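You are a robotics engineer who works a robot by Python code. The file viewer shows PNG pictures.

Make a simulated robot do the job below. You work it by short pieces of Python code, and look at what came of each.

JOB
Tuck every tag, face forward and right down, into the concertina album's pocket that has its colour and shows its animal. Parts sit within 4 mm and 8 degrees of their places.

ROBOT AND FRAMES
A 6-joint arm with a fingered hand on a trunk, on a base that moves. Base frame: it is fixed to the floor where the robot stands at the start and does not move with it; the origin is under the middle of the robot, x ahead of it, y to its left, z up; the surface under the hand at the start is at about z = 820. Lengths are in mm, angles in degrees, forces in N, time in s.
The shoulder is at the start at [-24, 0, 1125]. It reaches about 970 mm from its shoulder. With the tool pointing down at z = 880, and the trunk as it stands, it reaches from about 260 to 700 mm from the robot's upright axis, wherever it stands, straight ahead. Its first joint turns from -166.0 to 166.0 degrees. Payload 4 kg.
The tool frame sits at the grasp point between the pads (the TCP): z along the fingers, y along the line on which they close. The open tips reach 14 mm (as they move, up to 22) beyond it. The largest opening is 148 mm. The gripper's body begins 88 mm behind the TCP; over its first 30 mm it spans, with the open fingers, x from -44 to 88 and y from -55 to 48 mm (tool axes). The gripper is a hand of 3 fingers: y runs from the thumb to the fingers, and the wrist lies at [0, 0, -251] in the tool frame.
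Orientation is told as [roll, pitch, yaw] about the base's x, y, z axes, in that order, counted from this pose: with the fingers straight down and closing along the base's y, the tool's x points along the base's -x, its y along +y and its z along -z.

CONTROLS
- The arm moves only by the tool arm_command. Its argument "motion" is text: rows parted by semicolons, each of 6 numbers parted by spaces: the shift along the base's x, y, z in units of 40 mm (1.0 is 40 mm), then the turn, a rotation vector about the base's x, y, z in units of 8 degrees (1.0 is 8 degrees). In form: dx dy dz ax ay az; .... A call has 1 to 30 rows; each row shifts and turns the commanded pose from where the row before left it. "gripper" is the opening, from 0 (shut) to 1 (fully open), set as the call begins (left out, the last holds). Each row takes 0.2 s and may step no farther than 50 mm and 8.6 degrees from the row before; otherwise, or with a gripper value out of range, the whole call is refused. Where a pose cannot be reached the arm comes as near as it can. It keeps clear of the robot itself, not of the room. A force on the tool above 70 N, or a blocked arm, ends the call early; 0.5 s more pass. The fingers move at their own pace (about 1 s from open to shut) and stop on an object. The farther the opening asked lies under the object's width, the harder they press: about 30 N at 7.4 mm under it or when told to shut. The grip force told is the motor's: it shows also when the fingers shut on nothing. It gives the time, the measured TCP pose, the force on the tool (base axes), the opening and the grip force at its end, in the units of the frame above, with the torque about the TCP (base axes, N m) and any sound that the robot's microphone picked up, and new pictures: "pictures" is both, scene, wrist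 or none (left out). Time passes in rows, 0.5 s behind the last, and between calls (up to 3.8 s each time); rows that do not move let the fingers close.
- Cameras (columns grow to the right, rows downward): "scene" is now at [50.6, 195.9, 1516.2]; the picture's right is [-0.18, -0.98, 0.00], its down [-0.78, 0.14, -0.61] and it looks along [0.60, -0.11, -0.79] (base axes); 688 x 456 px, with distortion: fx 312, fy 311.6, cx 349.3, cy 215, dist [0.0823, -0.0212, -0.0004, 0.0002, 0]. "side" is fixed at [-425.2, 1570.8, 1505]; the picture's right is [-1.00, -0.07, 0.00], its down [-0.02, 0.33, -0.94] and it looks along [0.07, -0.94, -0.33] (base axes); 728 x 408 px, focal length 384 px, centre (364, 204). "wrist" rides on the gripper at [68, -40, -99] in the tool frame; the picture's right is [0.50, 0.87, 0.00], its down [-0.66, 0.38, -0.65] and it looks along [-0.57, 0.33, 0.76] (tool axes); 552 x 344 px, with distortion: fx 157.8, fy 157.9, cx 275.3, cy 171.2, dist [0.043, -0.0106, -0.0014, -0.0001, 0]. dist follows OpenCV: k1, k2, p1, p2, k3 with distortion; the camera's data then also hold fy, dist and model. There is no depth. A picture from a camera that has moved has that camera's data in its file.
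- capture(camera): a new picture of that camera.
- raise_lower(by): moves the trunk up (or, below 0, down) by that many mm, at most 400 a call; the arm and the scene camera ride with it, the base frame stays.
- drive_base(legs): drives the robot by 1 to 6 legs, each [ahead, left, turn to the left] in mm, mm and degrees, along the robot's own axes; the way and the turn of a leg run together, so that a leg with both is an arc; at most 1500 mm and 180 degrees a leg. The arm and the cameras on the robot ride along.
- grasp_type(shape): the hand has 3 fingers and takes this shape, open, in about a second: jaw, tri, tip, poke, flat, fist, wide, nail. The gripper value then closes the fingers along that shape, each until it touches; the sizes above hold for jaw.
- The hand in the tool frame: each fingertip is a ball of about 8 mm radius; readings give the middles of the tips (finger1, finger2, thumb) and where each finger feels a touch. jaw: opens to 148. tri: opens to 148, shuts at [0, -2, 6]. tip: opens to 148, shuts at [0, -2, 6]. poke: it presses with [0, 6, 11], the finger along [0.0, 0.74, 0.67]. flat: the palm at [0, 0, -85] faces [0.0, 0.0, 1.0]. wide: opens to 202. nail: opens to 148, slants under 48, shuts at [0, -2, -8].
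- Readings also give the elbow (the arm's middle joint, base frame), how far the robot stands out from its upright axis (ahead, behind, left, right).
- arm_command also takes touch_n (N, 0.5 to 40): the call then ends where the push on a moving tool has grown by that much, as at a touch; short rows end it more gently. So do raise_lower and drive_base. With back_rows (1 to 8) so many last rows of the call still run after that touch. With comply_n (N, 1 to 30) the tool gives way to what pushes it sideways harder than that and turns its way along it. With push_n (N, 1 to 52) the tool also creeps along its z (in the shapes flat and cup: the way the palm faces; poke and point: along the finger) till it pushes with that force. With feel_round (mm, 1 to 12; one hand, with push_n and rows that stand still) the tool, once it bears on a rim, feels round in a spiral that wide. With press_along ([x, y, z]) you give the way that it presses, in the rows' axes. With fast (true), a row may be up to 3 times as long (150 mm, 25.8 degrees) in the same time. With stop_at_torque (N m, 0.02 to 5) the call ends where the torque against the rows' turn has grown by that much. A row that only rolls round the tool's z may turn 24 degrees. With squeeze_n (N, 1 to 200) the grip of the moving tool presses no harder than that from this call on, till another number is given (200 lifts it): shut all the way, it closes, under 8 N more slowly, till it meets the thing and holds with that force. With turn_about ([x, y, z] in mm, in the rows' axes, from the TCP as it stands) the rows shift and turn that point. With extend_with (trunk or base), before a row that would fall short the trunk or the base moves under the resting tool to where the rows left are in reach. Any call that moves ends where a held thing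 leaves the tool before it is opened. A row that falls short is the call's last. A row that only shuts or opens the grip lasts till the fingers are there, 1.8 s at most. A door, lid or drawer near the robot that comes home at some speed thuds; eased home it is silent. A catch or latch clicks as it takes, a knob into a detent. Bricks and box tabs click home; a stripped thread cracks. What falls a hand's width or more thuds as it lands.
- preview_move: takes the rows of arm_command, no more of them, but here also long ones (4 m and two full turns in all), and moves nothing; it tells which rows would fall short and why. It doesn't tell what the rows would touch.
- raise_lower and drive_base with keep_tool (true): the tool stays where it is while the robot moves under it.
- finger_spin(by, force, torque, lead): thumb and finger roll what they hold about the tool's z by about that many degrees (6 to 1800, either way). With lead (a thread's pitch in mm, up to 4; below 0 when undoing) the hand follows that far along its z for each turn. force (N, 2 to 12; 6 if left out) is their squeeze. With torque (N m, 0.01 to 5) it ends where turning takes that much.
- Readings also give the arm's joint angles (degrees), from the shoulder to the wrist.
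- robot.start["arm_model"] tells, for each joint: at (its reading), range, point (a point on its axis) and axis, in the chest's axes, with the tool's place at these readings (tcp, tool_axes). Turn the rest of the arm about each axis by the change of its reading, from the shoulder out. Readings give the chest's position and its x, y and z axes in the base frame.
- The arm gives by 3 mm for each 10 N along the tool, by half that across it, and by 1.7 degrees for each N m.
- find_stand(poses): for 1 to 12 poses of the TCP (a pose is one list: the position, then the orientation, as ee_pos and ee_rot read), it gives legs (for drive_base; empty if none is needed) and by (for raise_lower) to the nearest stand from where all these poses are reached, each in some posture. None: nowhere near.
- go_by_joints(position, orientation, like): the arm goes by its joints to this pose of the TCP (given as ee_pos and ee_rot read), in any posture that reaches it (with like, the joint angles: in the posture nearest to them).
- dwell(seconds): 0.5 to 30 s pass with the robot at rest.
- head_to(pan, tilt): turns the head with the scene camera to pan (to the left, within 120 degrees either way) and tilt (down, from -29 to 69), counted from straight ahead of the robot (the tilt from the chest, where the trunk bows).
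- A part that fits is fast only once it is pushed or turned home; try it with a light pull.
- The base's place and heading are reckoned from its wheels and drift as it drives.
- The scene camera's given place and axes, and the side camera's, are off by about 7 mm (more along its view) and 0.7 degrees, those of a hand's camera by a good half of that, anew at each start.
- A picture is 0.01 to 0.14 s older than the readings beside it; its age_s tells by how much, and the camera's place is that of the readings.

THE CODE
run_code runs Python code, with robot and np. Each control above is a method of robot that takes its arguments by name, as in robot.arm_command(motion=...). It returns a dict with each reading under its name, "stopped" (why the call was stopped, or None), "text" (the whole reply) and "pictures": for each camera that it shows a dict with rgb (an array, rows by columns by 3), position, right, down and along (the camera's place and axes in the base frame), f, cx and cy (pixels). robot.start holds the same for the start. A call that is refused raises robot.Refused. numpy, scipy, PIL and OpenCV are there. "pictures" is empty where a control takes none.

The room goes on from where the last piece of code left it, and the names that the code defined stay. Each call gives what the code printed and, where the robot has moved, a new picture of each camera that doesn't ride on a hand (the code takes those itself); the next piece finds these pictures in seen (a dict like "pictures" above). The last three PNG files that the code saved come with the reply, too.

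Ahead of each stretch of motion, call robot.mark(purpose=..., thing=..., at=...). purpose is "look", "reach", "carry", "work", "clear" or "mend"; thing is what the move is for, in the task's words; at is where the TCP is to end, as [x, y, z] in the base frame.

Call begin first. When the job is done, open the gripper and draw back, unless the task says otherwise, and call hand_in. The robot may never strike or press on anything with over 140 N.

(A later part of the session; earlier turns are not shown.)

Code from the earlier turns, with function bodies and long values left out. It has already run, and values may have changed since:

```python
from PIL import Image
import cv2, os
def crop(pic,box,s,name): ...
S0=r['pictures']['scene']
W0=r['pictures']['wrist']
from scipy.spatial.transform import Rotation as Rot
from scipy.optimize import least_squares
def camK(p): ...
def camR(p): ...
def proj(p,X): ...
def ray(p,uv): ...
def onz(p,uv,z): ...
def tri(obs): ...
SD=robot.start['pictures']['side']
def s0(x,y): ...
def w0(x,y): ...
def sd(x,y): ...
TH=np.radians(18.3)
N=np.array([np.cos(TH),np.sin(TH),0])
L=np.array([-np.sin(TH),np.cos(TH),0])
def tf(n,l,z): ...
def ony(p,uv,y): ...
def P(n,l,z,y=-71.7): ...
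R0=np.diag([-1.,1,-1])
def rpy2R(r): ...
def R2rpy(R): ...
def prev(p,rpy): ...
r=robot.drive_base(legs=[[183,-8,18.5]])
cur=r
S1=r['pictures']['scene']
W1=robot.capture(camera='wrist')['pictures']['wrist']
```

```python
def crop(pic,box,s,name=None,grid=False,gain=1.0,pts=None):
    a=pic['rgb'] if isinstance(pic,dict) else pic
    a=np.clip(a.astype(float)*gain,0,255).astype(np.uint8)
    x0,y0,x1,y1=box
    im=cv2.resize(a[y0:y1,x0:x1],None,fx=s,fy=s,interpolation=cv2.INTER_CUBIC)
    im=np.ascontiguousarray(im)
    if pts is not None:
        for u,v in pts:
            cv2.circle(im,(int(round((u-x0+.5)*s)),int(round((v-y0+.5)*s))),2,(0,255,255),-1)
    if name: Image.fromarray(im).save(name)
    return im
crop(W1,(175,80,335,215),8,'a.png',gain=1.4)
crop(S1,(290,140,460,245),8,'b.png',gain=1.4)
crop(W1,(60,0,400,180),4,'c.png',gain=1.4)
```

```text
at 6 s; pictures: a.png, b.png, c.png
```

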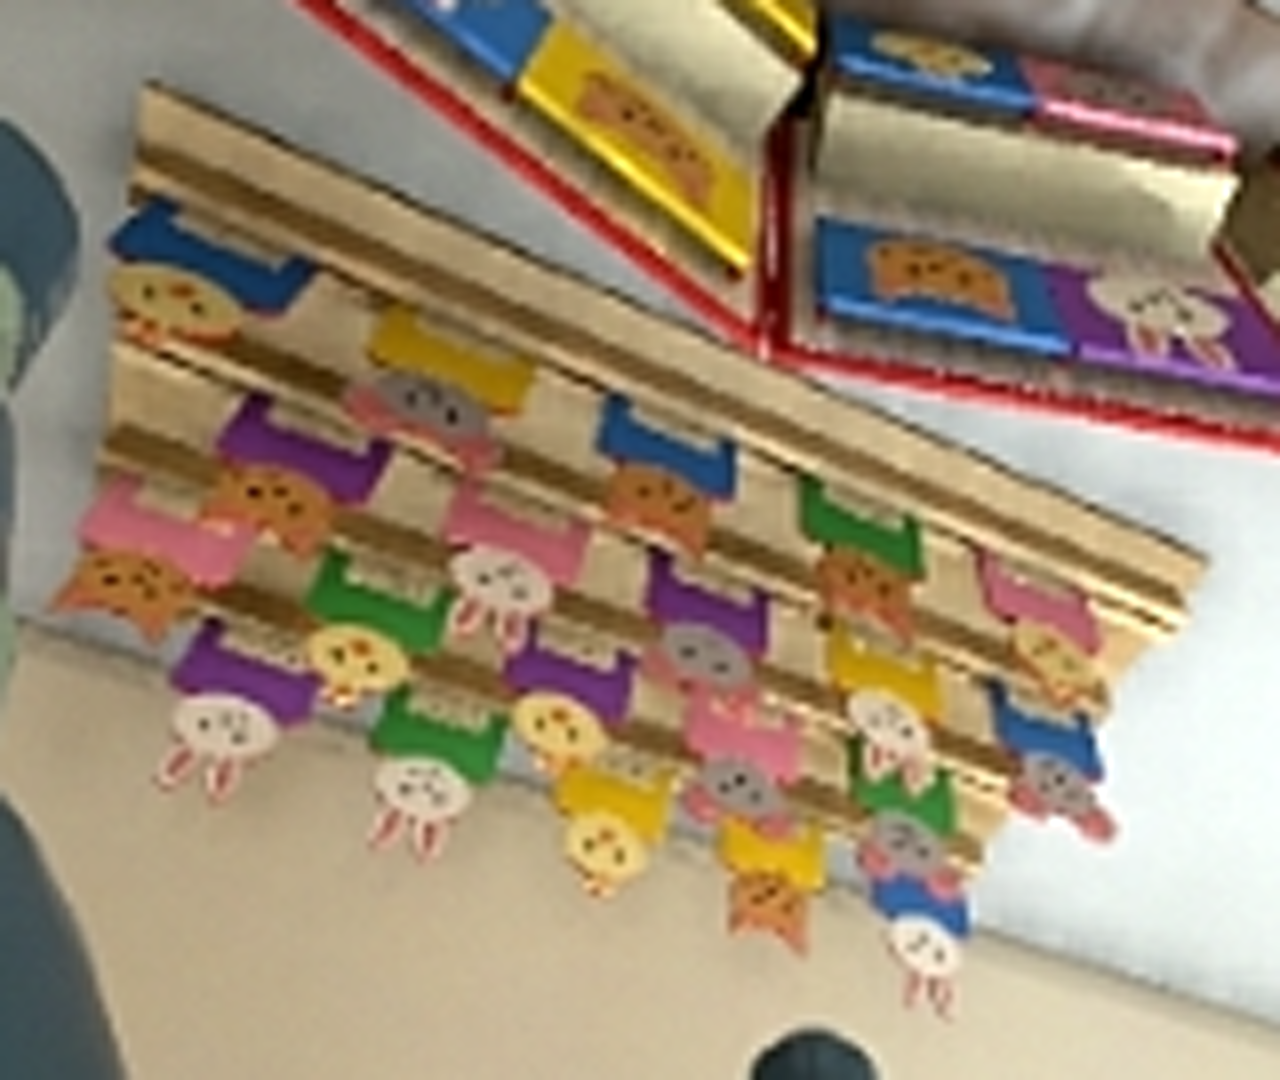

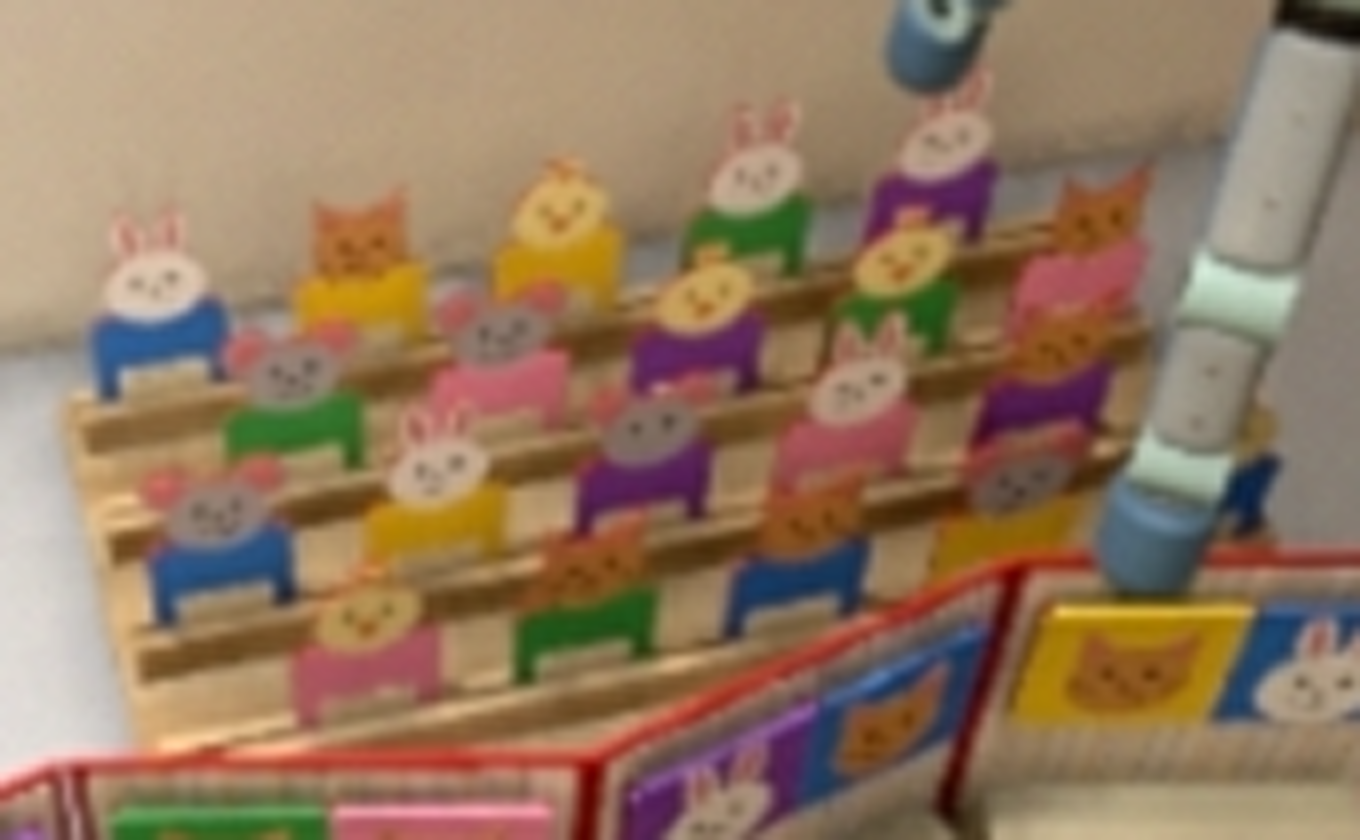

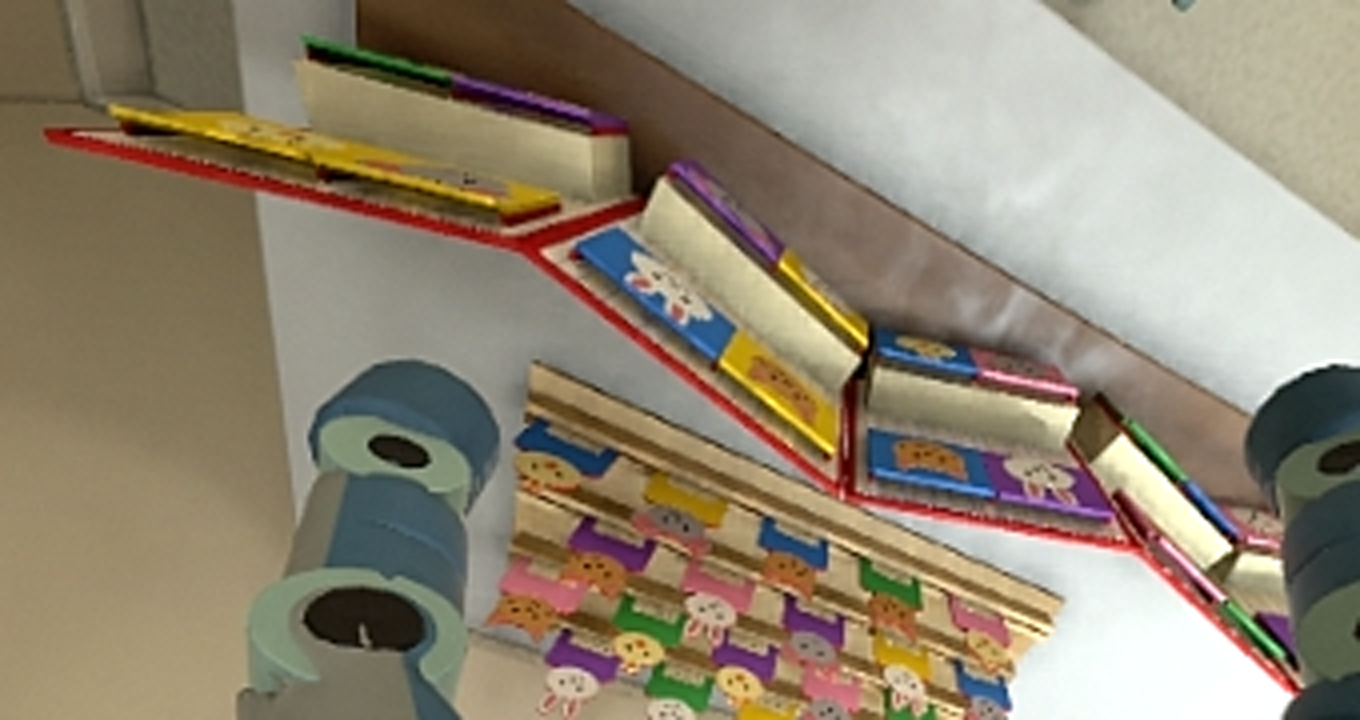

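```python
def cp(o,s): return lambda x,y: np.array([o[0]+x/s-.5,o[1]+y/s-.5])
rows=[['pink chick','green cat','blue cat','yellow mouse','blue chick'],
['blue mouse','yellow rabbit','purple mouse','pink rabbit','purple cat'],
['green mouse','pink mouse','purple chick','green chick','pink cat'],
['blue rabbit','yellow cat','yellow chick','green rabbit','purple rabbit']]
names=sum(rows,[])
f=cp((175,80),8)
hW1=[(1056,660),(866,585),(660,505),(428,405),(177,300),(1057,785),(888,720),(705,655),(500,580),(270,500),(906,848),(737,787),(557,725),(357,657),(130,583),(925,948),(768,903),(606,848),(421,788),(225,725)]
obs=[('W1',names[i],f(*q)) for i,q in enumerate(hW1)]
f=cp((290,140),8)
hS1=[(368,616),(591,568),(811,520),(1020,480),None,(215,512),(437,470),(648,430),(857,389),(1058,346),(294,373),(502,333),(705,296),(902,259),(1099,218),(155,285),(361,245),(560,210),(756,177),(944,143)]
obs+=[('S1',names[i],f(*q)) for i,q in enumerate(hS1) if q]
hS0=[(497,385),(613,343),(724,298),(827,260),(927,222),(404,349),(522,308),(634,268),(738,232),(837,195),(432,272),(543,236),(650,199),(751,164),(846,128),(348,242),(458,201),(565,168),(666,135),(763,102)]
obs+=[('S0',names[i],s0(*q)) for i,q in enumerate(hS0)]
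obs+=[('S0','c%d'%i,s0(*q)) for i,q in enumerate([(60,630),(340,463),(622,413),(820,285),(1055,241),(1205,133)])]
f=cp((200,120),3.5)
obs+=[('S1','c%d'%i,f(*q)) for i,q in enumerate([(112,502),(345,406),(573,401),(757,317),(975,313),(1132,237)])]
obs+=[('S1','tc',f(1253,597)),('S1','b0',f(183,714)),('S1','b1',f(1098,478)),('S0','b0',s0(212,895)),('W0','b1',w0(487,272)),('W0','tc',w0(404,144))]
f=cp((60,0),4)
obs+=[('W1','c5',f(46,133)),('W1','c4',f(527,245)),('W1','c3',f(843,496)),('W1','c2',f(1137,547))]
obs+=[('W0','c5',w0(435,445)),('W0','c4',w0(583,442)),('W0','c3',w0(714,481)),('W0','c2',w0(856,481))]
obs+=[('W0','blue rabbit',w0(787,556)),('W0','purple rabbit',w0(603,535)),('W0','green rabbit',w0(653,540))]
PICS={'S0':S0,'S1':S1,'W0':W0,'W1':W1}
def corr(p,c,odo=None):
    q=dict(p); R=camR(p); pos=p['position']+R.T@c[:3]; R=Rot.from_rotvec(c[3:6],degrees=True).as_matrix()@R
    if odo is not None:
        Rz=Rot.from_euler('z',odo[2],degrees=True).as_matrix(); pos=Rz@pos+np.array([odo[0],odo[1],0]); R=R@Rz.T
    q['position']=pos; q['right'],q['down'],q['along']=R; return q
keys=sorted(set(o[1] for o in obs))
X0=np.array([tri([(PICS[o[0]],o[2]) for o in obs if o[1]==k])[0] for k in keys])
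def res(x):
    cs,cw,odo=x[:6],x[6:12],x[12:15]; X=x[15:].reshape(-1,3)
    C={'S0':corr(S0,cs,odo),'S1':corr(S1,cs),'W0':corr(W0,cw,odo),'W1':corr(W1,cw)}
    r=[(proj(C[c],X[keys.index(k)])[0]-uv)/0.4 for c,k,uv in obs]
    zs=np.array([X[keys.index(k),2] for k in names]); zc=np.array([X[keys.index('c%d'%i),2] for i in range(6)])
    return np.r_[np.ravel(r),cs/[4,4,7,.5,.5,.5],cw/[2.5,2.5,4,.3,.3,.3],odo/[4,4,.5],(zs-zs.mean())/.5,(zc-zc.mean())/.3,(X[keys.index('tc'),2]-820)/4]
sol=least_squares(res,np.r_[np.zeros(15),X0.ravel()],loss='soft_l1')
print(sol.x[:15],np.sqrt(np.mean(sol.fun**2)))
X=dict(zip(keys,sol.x[15:].reshape(-1,3)))
for k in names+['c%d'%i for i in range(6)]+['tc','b0','b1']: print(k,X[k],np.array([X[k]@N,X[k]@L]))
for i in range(5):
    d=X['c%d'%(i+1)]-X['c%d'%i]; print(np.linalg.norm(d),np.degrees(np.arctan2(d[1],d[0]))+90)
```

```text
[ 0.86 -2.22  1.81  0.02 -0.92  0.37  0.74 -0.12 -1.09  0.09  0.01  0.05 -0.16 -0.07 -0.06] 0.8618695839927263
pink chick [612.69 263.94 895.38] [664.58  58.21]
green cat [636.2  194.62 895.26] [665.14 -14.99]
blue cat [660.98 124.59 895.35] [666.67 -89.25]
yellow mouse [682.93  55.06 895.19] [ 665.68 -162.16]
blue chick [704.67 -13.67 895.29] [ 664.74 -234.24]
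blue mouse [651.02 315.34 895.13] [717.11  94.98]
yellow rabbit [673.58 245.31 895.14] [716.53  21.41]
purple mouse [696.38 175.97 895.2 ] [716.42 -51.59]
pink rabbit [719.4  106.48 895.14] [ 716.45 -124.79]
purple cat [744.06  37.17 895.12] [ 718.1  -198.34]
green mouse [713.51 297.12 895.19] [770.72  58.05]
pink mouse [736.13 227.53 895.11] [770.34 -15.12]
purple chick [758.77 158.02 895.19] [770.01 -88.22]
green chick [781.67  88.72 895.22] [ 769.99 -161.21]
pink cat [806.65  18.79 895.24] [ 771.76 -235.45]
blue rabbit [750.16 348.26 895.21] [821.57  95.1 ]
yellow cat [776.   279.43 895.2 ] [824.49  21.64]
yellow chick [797.54 209.99 895.25] [823.14 -51.05]
green rabbit [820.16 139.95 895.22] [ 822.62 -124.65]
purple rabbit [843.32  70.38 895.22] [ 822.76 -197.97]
c0 [413.57 434.81 999.97] [529.18 282.96]
c1 [482.24 324.37 999.99] [559.7  156.54]
c2 [492.69 195.22 999.97] [529.07  30.65]
c3 [562.38  85.94 999.86] [560.92 -94.99]
c4 [ 572.02  -41.93 1000.08] [ 529.93 -219.42]
c5 [ 642.78 -151.93  999.98] [ 562.57 -346.08]
tc [ 492.27 -267.6   818.64] [ 383.35 -408.64]
b0 [358.87 420.34 837.78] [472.7 286.4]
b1 [ 562.99 -181.09  834.01] [ 477.65 -348.71]
130.05529980356488 31.873125582516764
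129.5662208828182 4.624247860263381
129.60646949718932 32.52516072044432
128.23173695792093 4.314858930030269
130.7990367092321 32.749184505332494
at 6 s; pictures: none, as the robot has not moved
```

```python
for k in ['blue rabbit','yellow chick','purple rabbit','pink cat','green mouse']:
    for z in (900,990):
        print(k,z,prev((X[k][0],X[k][1],z),(0,0,-71.7)))
r=robot.find_stand(poses=[list(X[k][:2])+[z,0,0,-71.7] for k in ['blue rabbit','purple rabbit'] for z in (900,985)]); print(r['text'])
r=robot.find_stand(poses=[list(X[k][:2])+[z,0,0,-71.7] for k in ['yellow chick'] for z in (900,)]); print(r['text'])
```

```text
blue rabbit 900 every row is in reach | fingertips at the last pose, as now bent (base frame): [[767.0, 429.0, 893.0], [812.0, 295.0, 893.0], [673.0, 323.0, 894.0]]
blue rabbit 990 would fall short: row 1 (row 1: the arm is stretched; short by 11.0 mm and 2.0 degrees; no clear posture reaches the last pose from here; it does with the base 100.0 mm ahead and 0.0 to the left; it does with the tool turned by [5.0, -14.0, 0.0] degrees about the base axes; with extend_with the robot looks for a place from which the rows are in reach) | fingertips at the last pose, as now bent (base frame): [[767.0, 429.0, 983.0], [812.0, 295.0, 983.0], [673.0, 323.0, 984.0]]
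yellow chick 900 every row is in reach | fingertips at the last pose, as now bent (base frame): [[814.0, 291.0, 893.0], [859.0, 156.0, 893.0], [720.0, 185.0, 894.0]]
yellow chick 990 every row is in reach | fingertips at the last pose, as now bent (base frame): [[814.0, 291.0, 983.0], [859.0, 156.0, 983.0], [720.0, 185.0, 984.0]]
purple rabbit 900 would fall short: row 1 (row 1: the arm is stretched; short by 11.0 mm and 2.0 degrees; no clear posture reaches the last pose from here; it does with the base 100.0 mm ahead and 0.0 to the left; it does with the tool turned by [5.0, -14.0, 0.0] degrees about the base axes; with extend_with the robot looks for a place from which the rows are in reach) | fingertips at the last pose, as now bent (base frame): [[860.0, 152.0, 893.0], [905.0, 17.0, 893.0], [766.0, 46.0, 894.0]]
purple rabbit 990 would fall short: row 1 (row 1: the arm is stretched; short by 20.0 mm and 5.0 degrees; no clear posture reaches the last pose from here; it does with the base 100.0 mm ahead and 0.0 to the left; it does with the tool turned by [9.0, -28.0, 0.0] degrees about the base axes; with extend_with the robot looks for a place from which the rows are in reach) | fingertips at the last pose, as now bent (base frame): [[860.0, 152.0, 983.0], [905.0, 17.0, 983.0], [766.0, 46.0, 984.0]]
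pink cat 900 every row is in reach | fingertips at the last pose, as now bent (base frame): [[824.0, 100.0, 893.0], [868.0, -35.0, 893.0], [729.0, -6.0, 894.0]]
pink cat 990 every row is in reach | fingertips at the last pose, as now bent (base frame): [[824.0, 100.0, 983.0], [868.0, -35.0, 983.0], [729.0, -6.0, 984.0]]
green mouse 900 every row is in reach | fingertips at the last pose, as now bent (base frame): [[730.0, 378.0, 893.0], [775.0, 243.0, 893.0], [636.0, 272.0, 894.0]]
green mouse 990 every row is in reach | fingertips at the last pose, as now bent (base frame): [[730.0, 378.0, 983.0], [775.0, 243.0, 983.0], [636.0, 272.0, 984.0]]
legs: None
by: None
legs: None
by: None
at 6 s; pictures: scene, side
```

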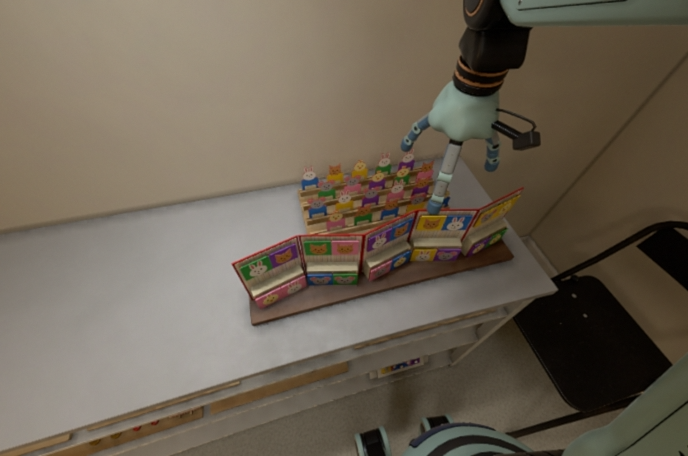

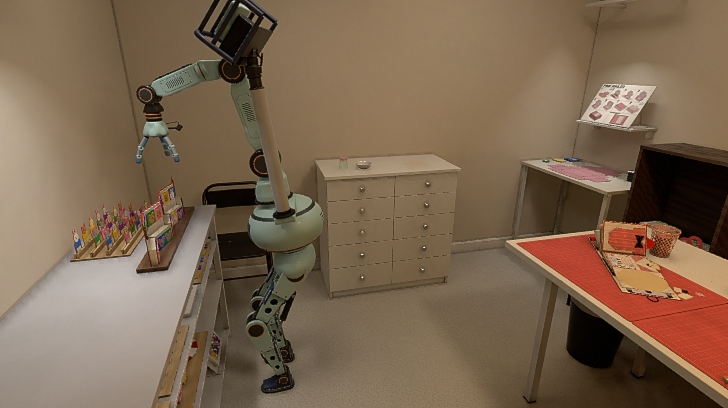

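```python
def Rtool(head,side=0,lean=0):
    # head: heading of tool y (deg). side>0: wrist goes to the left; lean>0: wrist goes toward the robot
    return Rot.from_euler('z',head,degrees=True).as_matrix()@Rot.from_euler('y',-lean,degrees=True).as_matrix()@Rot.from_euler('x',-side,degrees=True).as_matrix()@rpy2R((0,0,-90))
print(Rtool(0,20,0),Rtool(0,0,10))
for k,sd_ in [('purple rabbit',20),('purple rabbit',15),('blue rabbit',-15),('green rabbit',10),('yellow cat',0),('green rabbit',0)]:
    for z,lean in ((901,0),(935,0),(901,3),(935,3)):
        print(k,sd_,z,lean,prev(np.r_[X[k][:2],z]+3*N,R2rpy(Rtool(18.3,sd_,lean))).split('|')[0][:200])
for d in (720,726,730,735,745):
    print(d,prev(np.array([116.6,5.2,0])+d*N+[0,0,880],(0,0,-71.7)).split('|')[0][:260])
```

```text
[[-0.    1.    0.  ]
 [ 0.94  0.   -0.34]
 [-0.34 -0.   -0.94]] [[-0.    0.98  0.17]
 [ 1.    0.    0.  ]
 [-0.    0.17 -0.98]]
purple rabbit 20 901 0 every row is in reach 
purple rabbit 20 935 0 every row is in reach 
purple rabbit 20 901 3 every row is in reach 
purple rabbit 20 935 3 every row is in reach 
purple rabbit 15 901 0 every row is in reach 
purple rabbit 15 935 0 every row is in reach 
purple rabbit 15 901 3 every row is in reach 
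purple rabbit 15 935 3 every row is in reach 
blue rabbit -15 901 0 every row is in reach 
blue rabbit -15 935 0 every row is in reach 
blue rabbit -15 901 3 every row is in reach 
blue rabbit -15 935 3 every row is in reach 
green rabbit 10 901 0 every row is in reach 
green rabbit 10 935 0 every row is in reach 
green rabbit 10 901 3 every row is in reach 
green rabbit 10 935 3 every row is in reach 
yellow cat 0 901 0 every row is in reach 
yellow cat 0 935 0 every row is in reach 
yellow cat 0 901 3 every row is in reach 
yellow cat 0 935 3 every row is in reach 
green rabbit 0 901 0 every row is in reach 
green rabbit 0 935 0 every row is in reach 
green rabbit 0 901 3 every row is in reach 
green rabbit 0 935 3 every row is in reach 
720 every row is in reach 
726 would fall short: row 1 (row 1: the arm is stretched; short by 6.0 mm and 1.0 degrees; no clear posture reaches the last pose from here; it does with the base 100.0 mm ahead and 0.0 to the left; it does with the tool turned by [5.0, -14.0, 0.0] degrees about t
730 would fall short: row 1 (row 1: the arm is stretched; short by 12.0 mm and 2.0 degrees; no clear posture reaches the last pose from here; it does with the base 100.0 mm ahead and 0.0 to the left; it does with the tool turned by [5.0, -14.0, 0.0] degrees about 
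735 would fall short: row 1 (row 1: the arm is stretched; short by 18.0 mm and 3.0 degrees; no clear posture reaches the last pose from here; it does with the base 100.0 mm ahead and 0.0 to the left; it does with the tool turned by [5.0, -14.0, 0.0] degrees about 
745 would fall short: row 1 (row 1: the arm is stretched; short by 31.0 mm and 6.0 degrees; no clear posture reaches the last pose from here; it does with the base 100.0 mm ahead and 0.0 to the left; it does with the tool turned by [27.0, -13.0, 0.0] degrees about
at 6 s; pictures: scene, side
```

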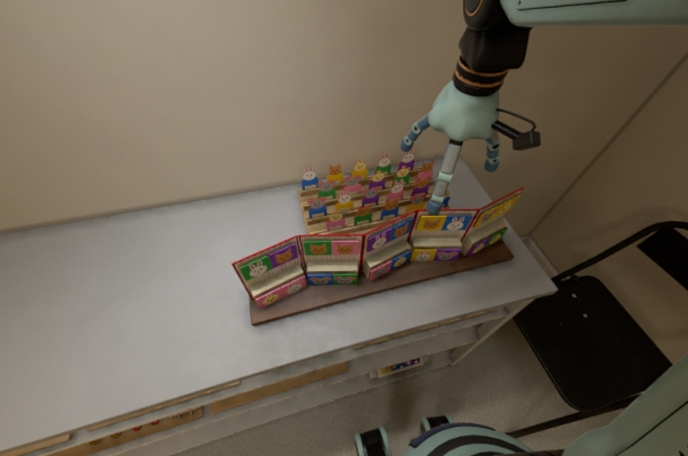

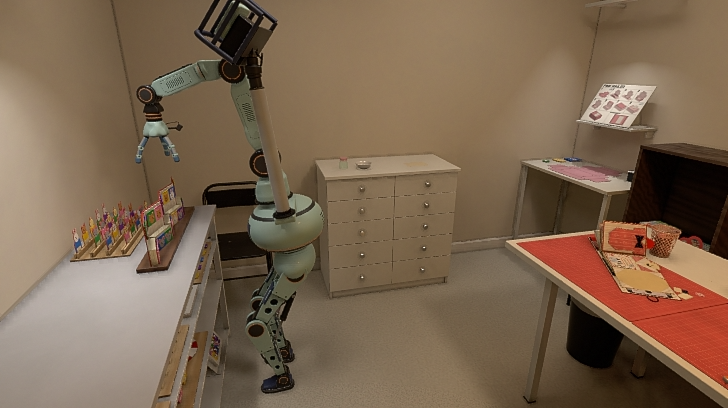

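```python
cs,cw,odo=sol.x[:6],sol.x[6:12],sol.x[12:15]
C={'S0':corr(S0,cs,odo),'S1':corr(S1,cs),'W0':corr(W0,cw,odo),'W1':corr(W1,cw)}
def rect(p,O,u,v,ur,vr,s,gain=1.4):
    a=np.arange(ur[0],ur[1],1/s)+.5/s; b=np.arange(vr[1],vr[0],-1/s)-.5/s
    A,B=np.meshgrid(a,b); Pn=O+A[...,None]*u+B[...,None]*v
    uv=proj(p,Pn.reshape(-1,3)).reshape(A.shape+(2,)).astype(np.float32)
    im=cv2.remap(p['rgb'],uv[...,0],uv[...,1],cv2.INTER_CUBIC)
    return np.clip(im*float(gain),0,255).astype(np.uint8)
def grid(im,ur,vr,s,step=10):
    im=im.copy()
    for a in np.arange(np.ceil(ur[0]/step)*step,ur[1],step):
        x=int((a-ur[0])*s); im[:8,x]=(255,255,255); im[::6,x]=(0,255,255)
        if a%(2*step)==0: cv2.putText(im,'%d'%a,(x+2,20),0,.4,(255,255,255),1)
    for b in np.arange(np.ceil(vr[0]/step)*step,vr[1],step):
        y=min(int((vr[1]-b)*s),im.shape[0]-1); im[y,::6]=(0,255,255)
        if b%(2*step)==0: cv2.putText(im,'%d'%b,(2,y-2),0,.4,(255,255,255),1)
    return im
Z=np.array([0,0,1.])
def panel(i):
    a,b=X['c%d'%i],X['c%d'%(i+1)]; u=(b-a)*[1,1,0]; u/=np.linalg.norm(u); n=np.cross(Z,u)
    return (a+b)/2*[1,1,0],u,n
O,u,n=panel(2); print(O,u,n)
ims=[]
for off in (8,35):
    ims.append(np.hstack([grid(rect(C[c],O-off*n,u,Z,(-75,75),(830,1010),2.5),(-75,75),(830,1010),2.5) for c in ('S0','S1','W0','W1')]))
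Image.fromarray(np.vstack(ims)).save('a.png')
ims=[]
for k in ('pink chick','blue rabbit','blue mouse'):
    ims.append(np.hstack([grid(rect(C[c],X[k]*[1,1,0],-L,Z,(-40,40),(820,940),3),(-40,40),(820,940),3) for c in ('S0','S1','W1')]))
Image.fromarray(np.vstack(ims)).save('b.png')
f=cp((175,80),8); g=cp((200,120),3.5)
def loc(Xp,i):
    O,u,n=panel(i); return np.array([(Xp-O)@u,(Xp-O)@n,Xp[2]])
for nm,ob in [('low mid',[(C['W1'],f(1033,105)),(C['S1'],g(672,490)),(C['S0'],s0(764,514)),(C['W0'],w0(768,389))]),('up mid',[(C['W1'],f(1072,348)),(C['S1'],g(670,381)),(C['S0'],s0(733,366))])]:
    t=tri(ob); print(nm,loc(t[0],2),t[1])
```

```text
[527.53 140.58   0.  ] [ 0.54 -0.84 -0.  ] [ 0.84  0.54 -0.  ]
low mid [  0.72 -27.3  885.6 ] [array([0.2, 0.5]), array([0., 0.]), array([-0. , -0.5]), array([-0. , -0.7])]
up mid [ -0.59  -6.66 987.6 ] [array([0.1, 0.4]), array([ 0.5, -0.6]), array([-0.1,  0.8])]
at 6 s; pictures: a.png, b.png
```

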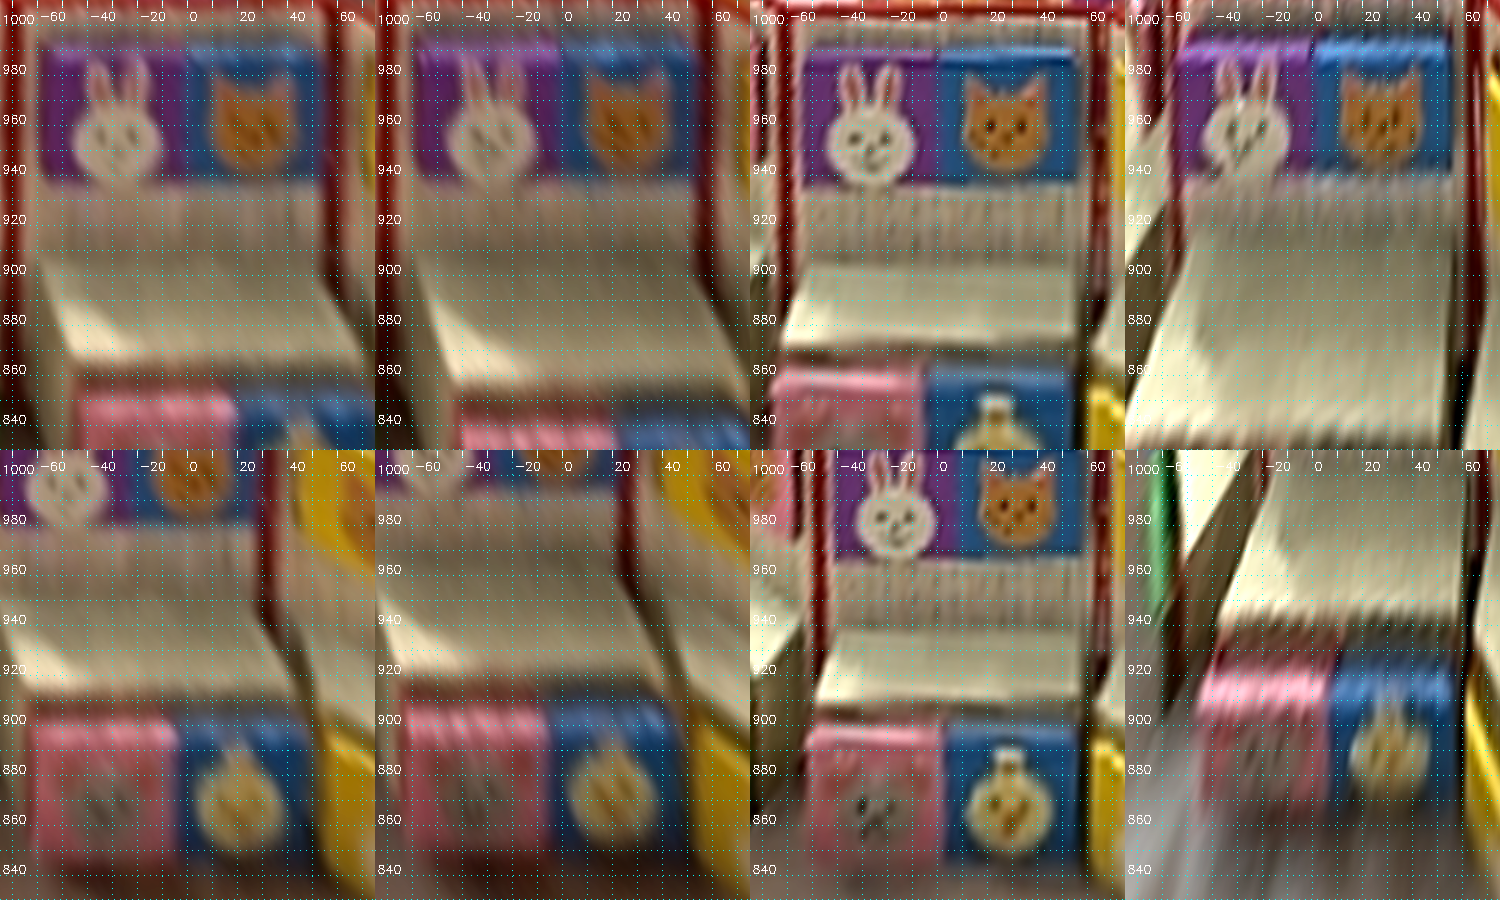

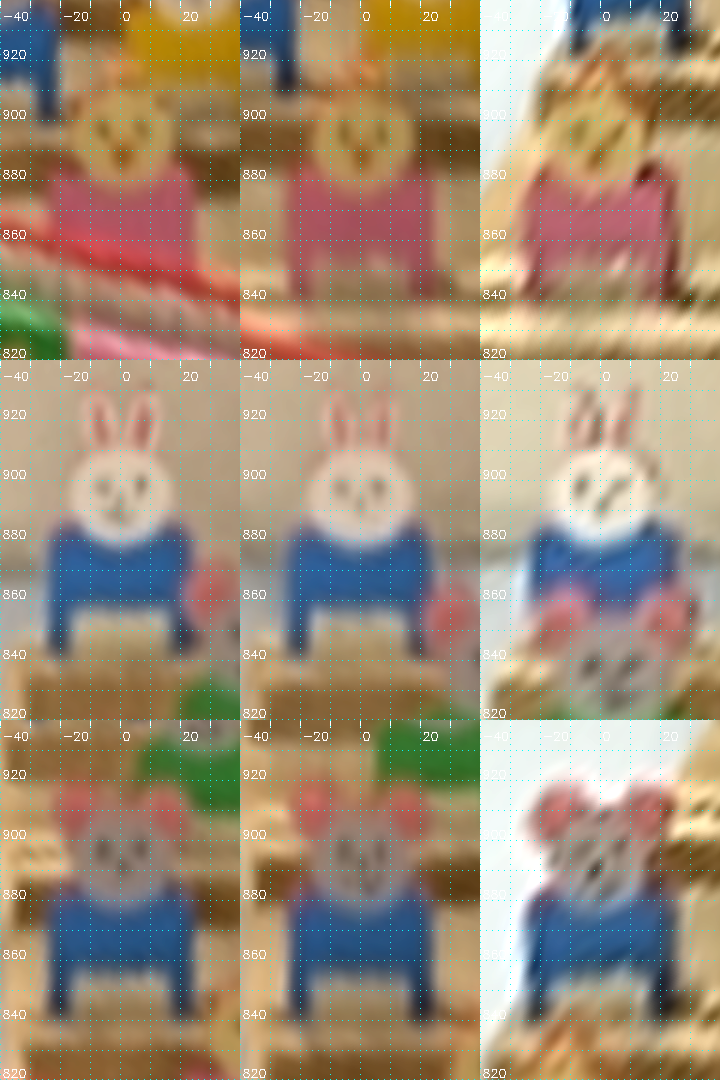

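```python
from scipy.spatial.transform import Slerp
from scipy.interpolate import PchipInterpolator
import pickle
CMD={'p':np.array(cur['ee_pos'],float),'R':rpy2R(cur['ee_rot'])}
LOG=[]
def ang(Ra,Rb): return np.degrees(Rot.from_matrix(Rb@Ra.T).magnitude())
def plan(wps,step=42,astep=7.5,ease=True,blend=25):
    # wps: list of (pos,R); corners are rounded; returns list of (pos,R) rows
    Ps=[CMD['p']]+[np.array(w[0],float) for w in wps]; Rs=[CMD['R']]+[w[1] for w in wps]
    seg=[max(np.linalg.norm(Ps[i+1]-Ps[i])/step,ang(Rs[i],Rs[i+1])/astep,1e-3) for i in range(len(wps))]
    T=np.r_[0,np.cumsum(seg)]; sl=Slerp(T,Rot.from_matrix(Rs)); Ps=np.array(Ps)
    lin=lambda t: np.array([np.interp(t,T,Ps[:,k]) for k in range(3)])
    def pos(t):
        for i in range(1,len(T)-1):
            w=min(blend/step,seg[i-1]/2,seg[i]/2)
            if w>0 and abs(t-T[i])<w:
                s=(t-T[i]+w)/(2*w); return (1-s)**2*lin(T[i]-w)+2*s*(1-s)*Ps[i]+s*s*lin(T[i]+w)
        return lin(t)
    tot=T[-1]
    n=max(1,int(np.ceil(tot+(1 if ease and tot>1 else 0))))
    w=np.ones(n)
    if ease and n>=3: w[0]=w[-1]=.5
    ts=np.cumsum(w)/w.sum()*tot; ts[-1]=tot
    return [(pos(t),sl([min(t,tot)])[0].as_matrix()) for t in ts]
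def rows2txt(rw):
    p,R=CMD['p'],CMD['R']; out=[]
    for q,Q in rw:
        d=(q-p)/40; rv=Rot.from_matrix(Q@R.T).as_rotvec(degrees=True)/8
        out.append(' '.join('%.4f'%x for x in np.r_[d,rv])); p,R=q,Q
    return '; '.join(out)
def brief(r):
    e=np.array(r['ee_pos'])-CMD['p']; ea=Rot.from_matrix(rpy2R(r['ee_rot'])@CMD['R'].T).as_rotvec(degrees=True)
    print('t',r['time'],'pos',r['ee_pos'],'err',e.round(1),ea.round(1),'F',r['ft_force'],'open',r['opening'],'gf',r['gripper_force'],'STOP' if r['stopped'] else '',r['stopped'] or '')
    known=('time','ee_pos','ee_rot','ft_force','ft_torque','opening','gripper_force','shape','fingertips','joint angles','elbow','trunk travel','robot x','stands out','chest','head pan','stops so far')
    for ln in r['text'].split('\n'):
        if not ln.startswith(known): print('   >',ln)
def run(rw,tag='',pic=True,quiet=False,**kw):
    global cur
    r=robot.arm_command(motion=rows2txt(rw),**kw); cur=r
    CMD['p'],CMD['R']=rw[-1][0].copy(),rw[-1][1].copy()
    if not quiet or r['stopped']: brief(r)
    if r['stopped'] or 'commanded pose is now' in r['text']:
        CMD['p'],CMD['R']=np.array(r['ee_pos'],float),rpy2R(r['ee_rot'])
    e={'tag':tag,'p':np.array(r['ee_pos'],float),'R':rpy2R(r['ee_rot']),'r':{k:v for k,v in r.items() if k!='pictures'}}
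    if pic:
        e['w']=robot.capture(camera='wrist')['pictures']['wrist']; e['s']=robot.capture(camera='scene')['pictures']['scene']
    LOG.append(e); return e
def hold(n=1): return [(CMD['p'].copy(),CMD['R'].copy())]*n
def show(e,name='a.png',s=2.5,gain=1.4,pts=None,box=(0,0,552,344)): crop(e['w'],box,s,name,gain=gain,pts=pts)
RG=Rtool(18.3)
g0=X['pink chick']+3*N
robot.mark(purpose='reach',thing='pink chick tag',at=list(g0+[0,0,6]))
e=run(plan([(g0+[-12,-30,165],RG)]),'pre0',gripper=0.25)
print(cur['text'])
show(e); crop(e['s'],(200,60,500,330),4,'b.png',gain=1.4)
```

```text
t 8.6 pos [602.9, 235.5, 1058.7] err [-0.6  0.6 -1.7] [-0.3  0.  -0. ] F [-0.1, -0.3, 0.3] open 36.7 gf 0.1  
   > joints allow a turn about the tool's z of: [160.0, -180.0]
time: 8.6
ee_pos: [602.9, 235.5, 1058.7]
ee_rot: [-0.1, -0.3, -71.7]
ft_force: [-0.1, -0.3, 0.3]
ft_torque: [-0.03, -0.03, -0.02]
opening: 36.7
gripper_force: 0.1
shape: jaw
fingertips: [[22.8, 13.5, 5.5], [-23.1, 13.5, 5.8], [0.5, -27.0, 5.4]]
joint angles: [-12.4, 21.9, 0.0, 87.6, -2.2, 63.2, 8.7]
elbow: [312.0, 92.4, 1432.8]
joints allow a turn about the tool's z of: [160.0, -180.0]
trunk travel left (down, up): [-275.0, 42.0]
robot x, y, heading: [140.7, 11.2, 14.0]
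stands out: [556.0, 278.0, 346.0, 260.0]
chest position: [84.9, -2.2, 1129.1]
chest axes: [[0.963, 0.2347, -0.1323], [-0.2368, 0.9716, -0.0001], [0.1286, 0.0314, 0.9912]]
head pan, tilt: [-10.2, 52.6]
stops so far: 1
at 9 s; pictures: scene, side, a.png, b.png
```

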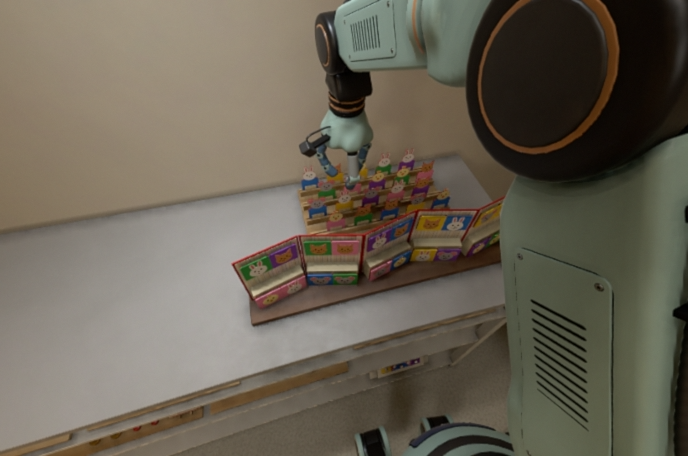

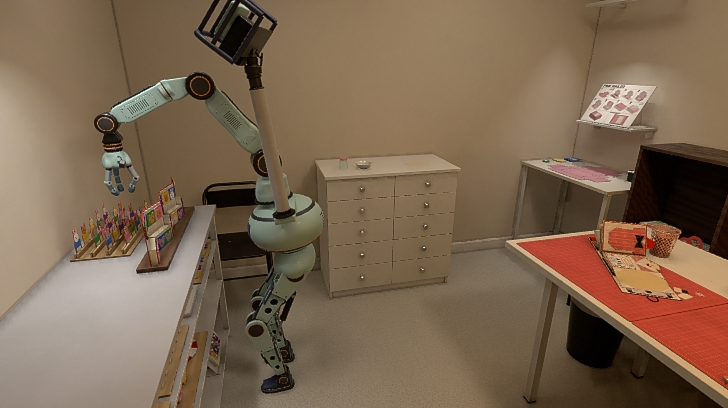

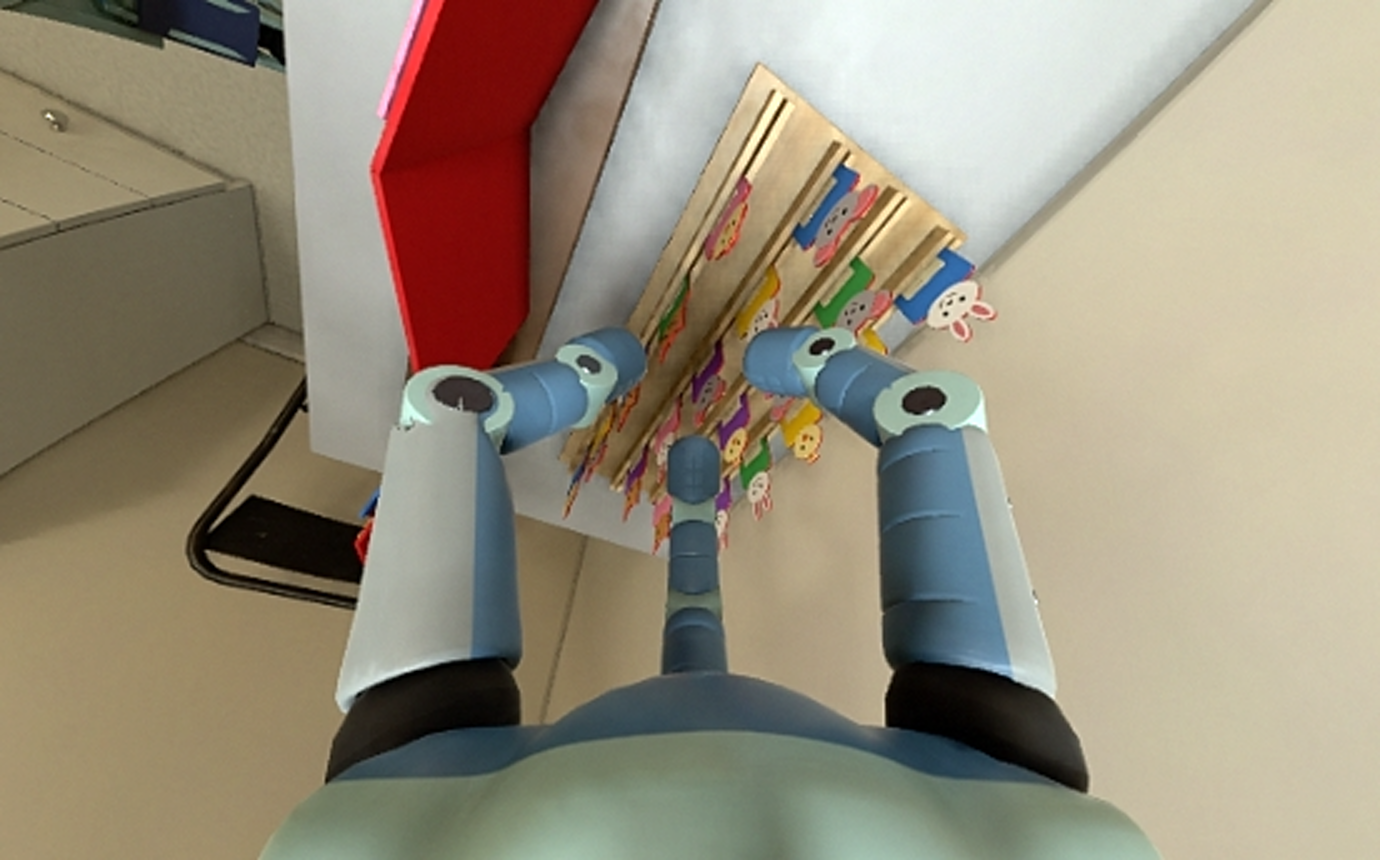

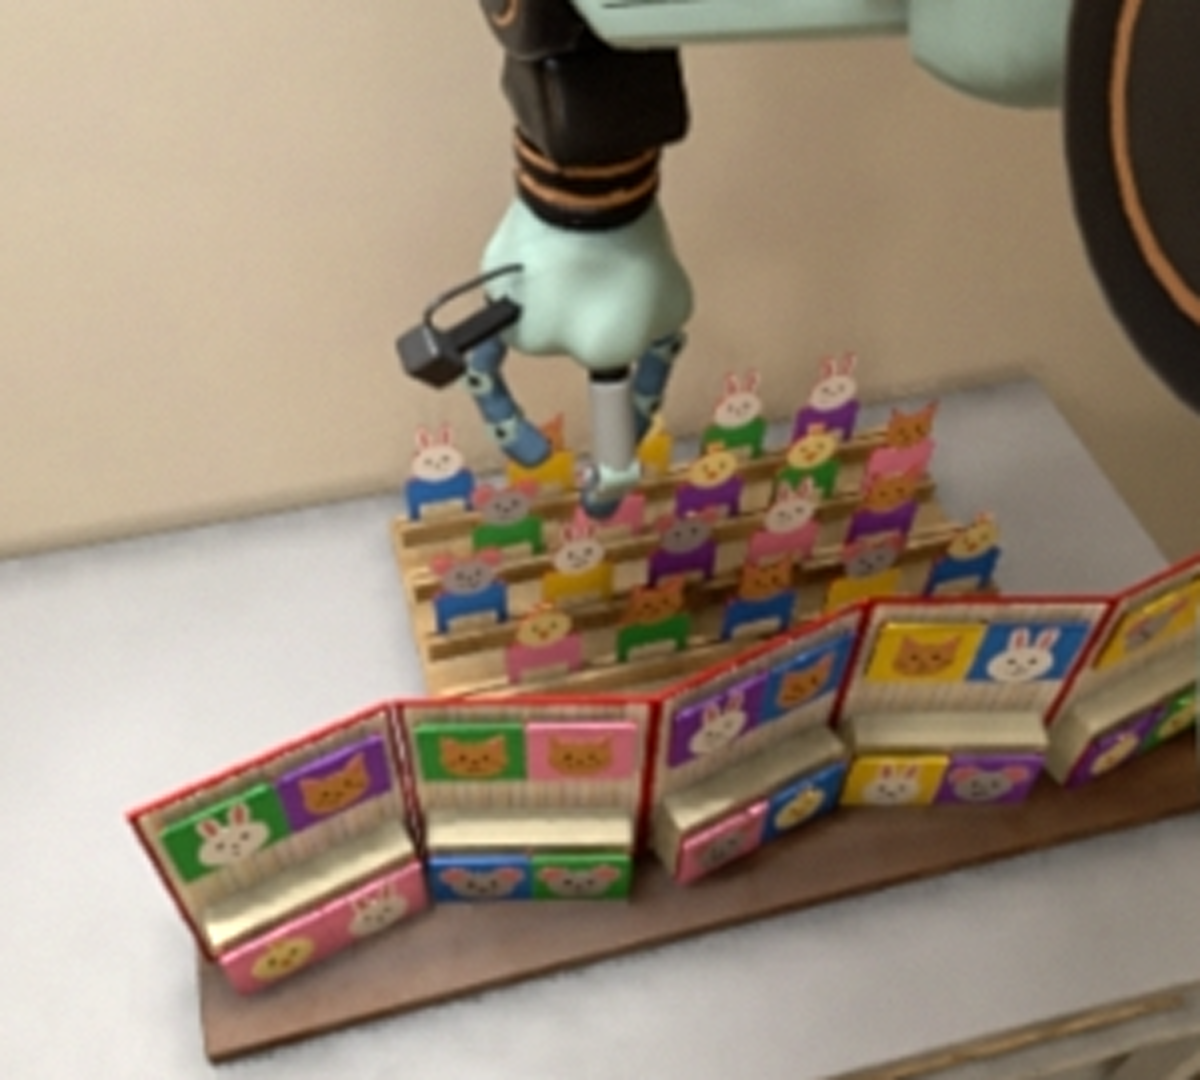

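```python
def toolcam(e):
    w=e['w']; q=dict(w); q['position']=e['R'].T@(w['position']-e['p'])
    for k in ('right','down','along'): q[k]=e['R'].T@w[k]
    return q
TC=toolcam(e); print(TC['position'],TC['right'],TC['down'],TC['along'])
def onplane(p,uv,P0,nn):
    v=ray(p,uv); t=((np.array(P0)-p['position'])@nn)/(v@nn); return p['position']+v*t[:,None]
ex=np.array([1.,0,0]); r1=np.array([.866,.5,0]); t1=np.array([.5,-.866,0])
for hw in (8,9.5):
    print('hw',hw)
    print('thumb now',onplane(TC,[w0(463,396),w0(589,365)],ex*hw,ex),' open',onplane(TC,[w0(378,386),w0(400,282)],ex*hw,ex))
    a=onplane(TC,[w0(924,400),w0(821,347),w0(1026,392),w0(992,286)],t1*hw,t1); print('f1',np.c_[a@r1,a[:,2]])
im1=grid(rect(dict(TC,rgb=e['w']['rgb']),ex*8,np.array([0,1.,0]),-Z,(-90,20),(-20,110),6),(-90,20),(-20,110),6)
im2=grid(rect(dict(TC,rgb=e['w']['rgb']),t1*8,r1,-Z,(-20,90),(-20,110),6),(-20,90),(-20,110),6)
Image.fromarray(np.hstack([im1,im2])).save('a.png')
crop(seen['side'],(85,130,155,210),12,'b.png',gain=1.4)
crop(e['w'],(200,10,420,230),5,'c.png',gain=1.3,pts=proj(corr(e['w'],cw),[X[k] for k in names]))
```

```text
[  69.05  -36.67 -101.  ] [0.5  0.87 0.  ] [-0.65  0.38 -0.65] [-0.57  0.33  0.76]
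hw 8
thumb now [[  8.   -51.64 -38.97]
 [  8.   -31.96 -11.52]]  open [[  8.   -63.06 -44.07]
 [  8.   -74.95 -12.93]]
f1 [[ 56.39 -43.15]
 [ 45.09 -13.7 ]
 [ 68.51 -49.3 ]
 [ 78.79 -19.58]]
hw 9.5
thumb now [[  9.5  -51.28 -40.49]
 [  9.5  -32.08 -13.72]]  open [[  9.5  -62.41 -45.47]
 [  9.5  -74.01 -15.1 ]]
f1 [[ 56.01 -44.64]
 [ 44.99 -15.95]
 [ 67.82 -50.63]
 [ 77.83 -21.68]]
at 9 s; pictures: a.png, b.png, c.png
```

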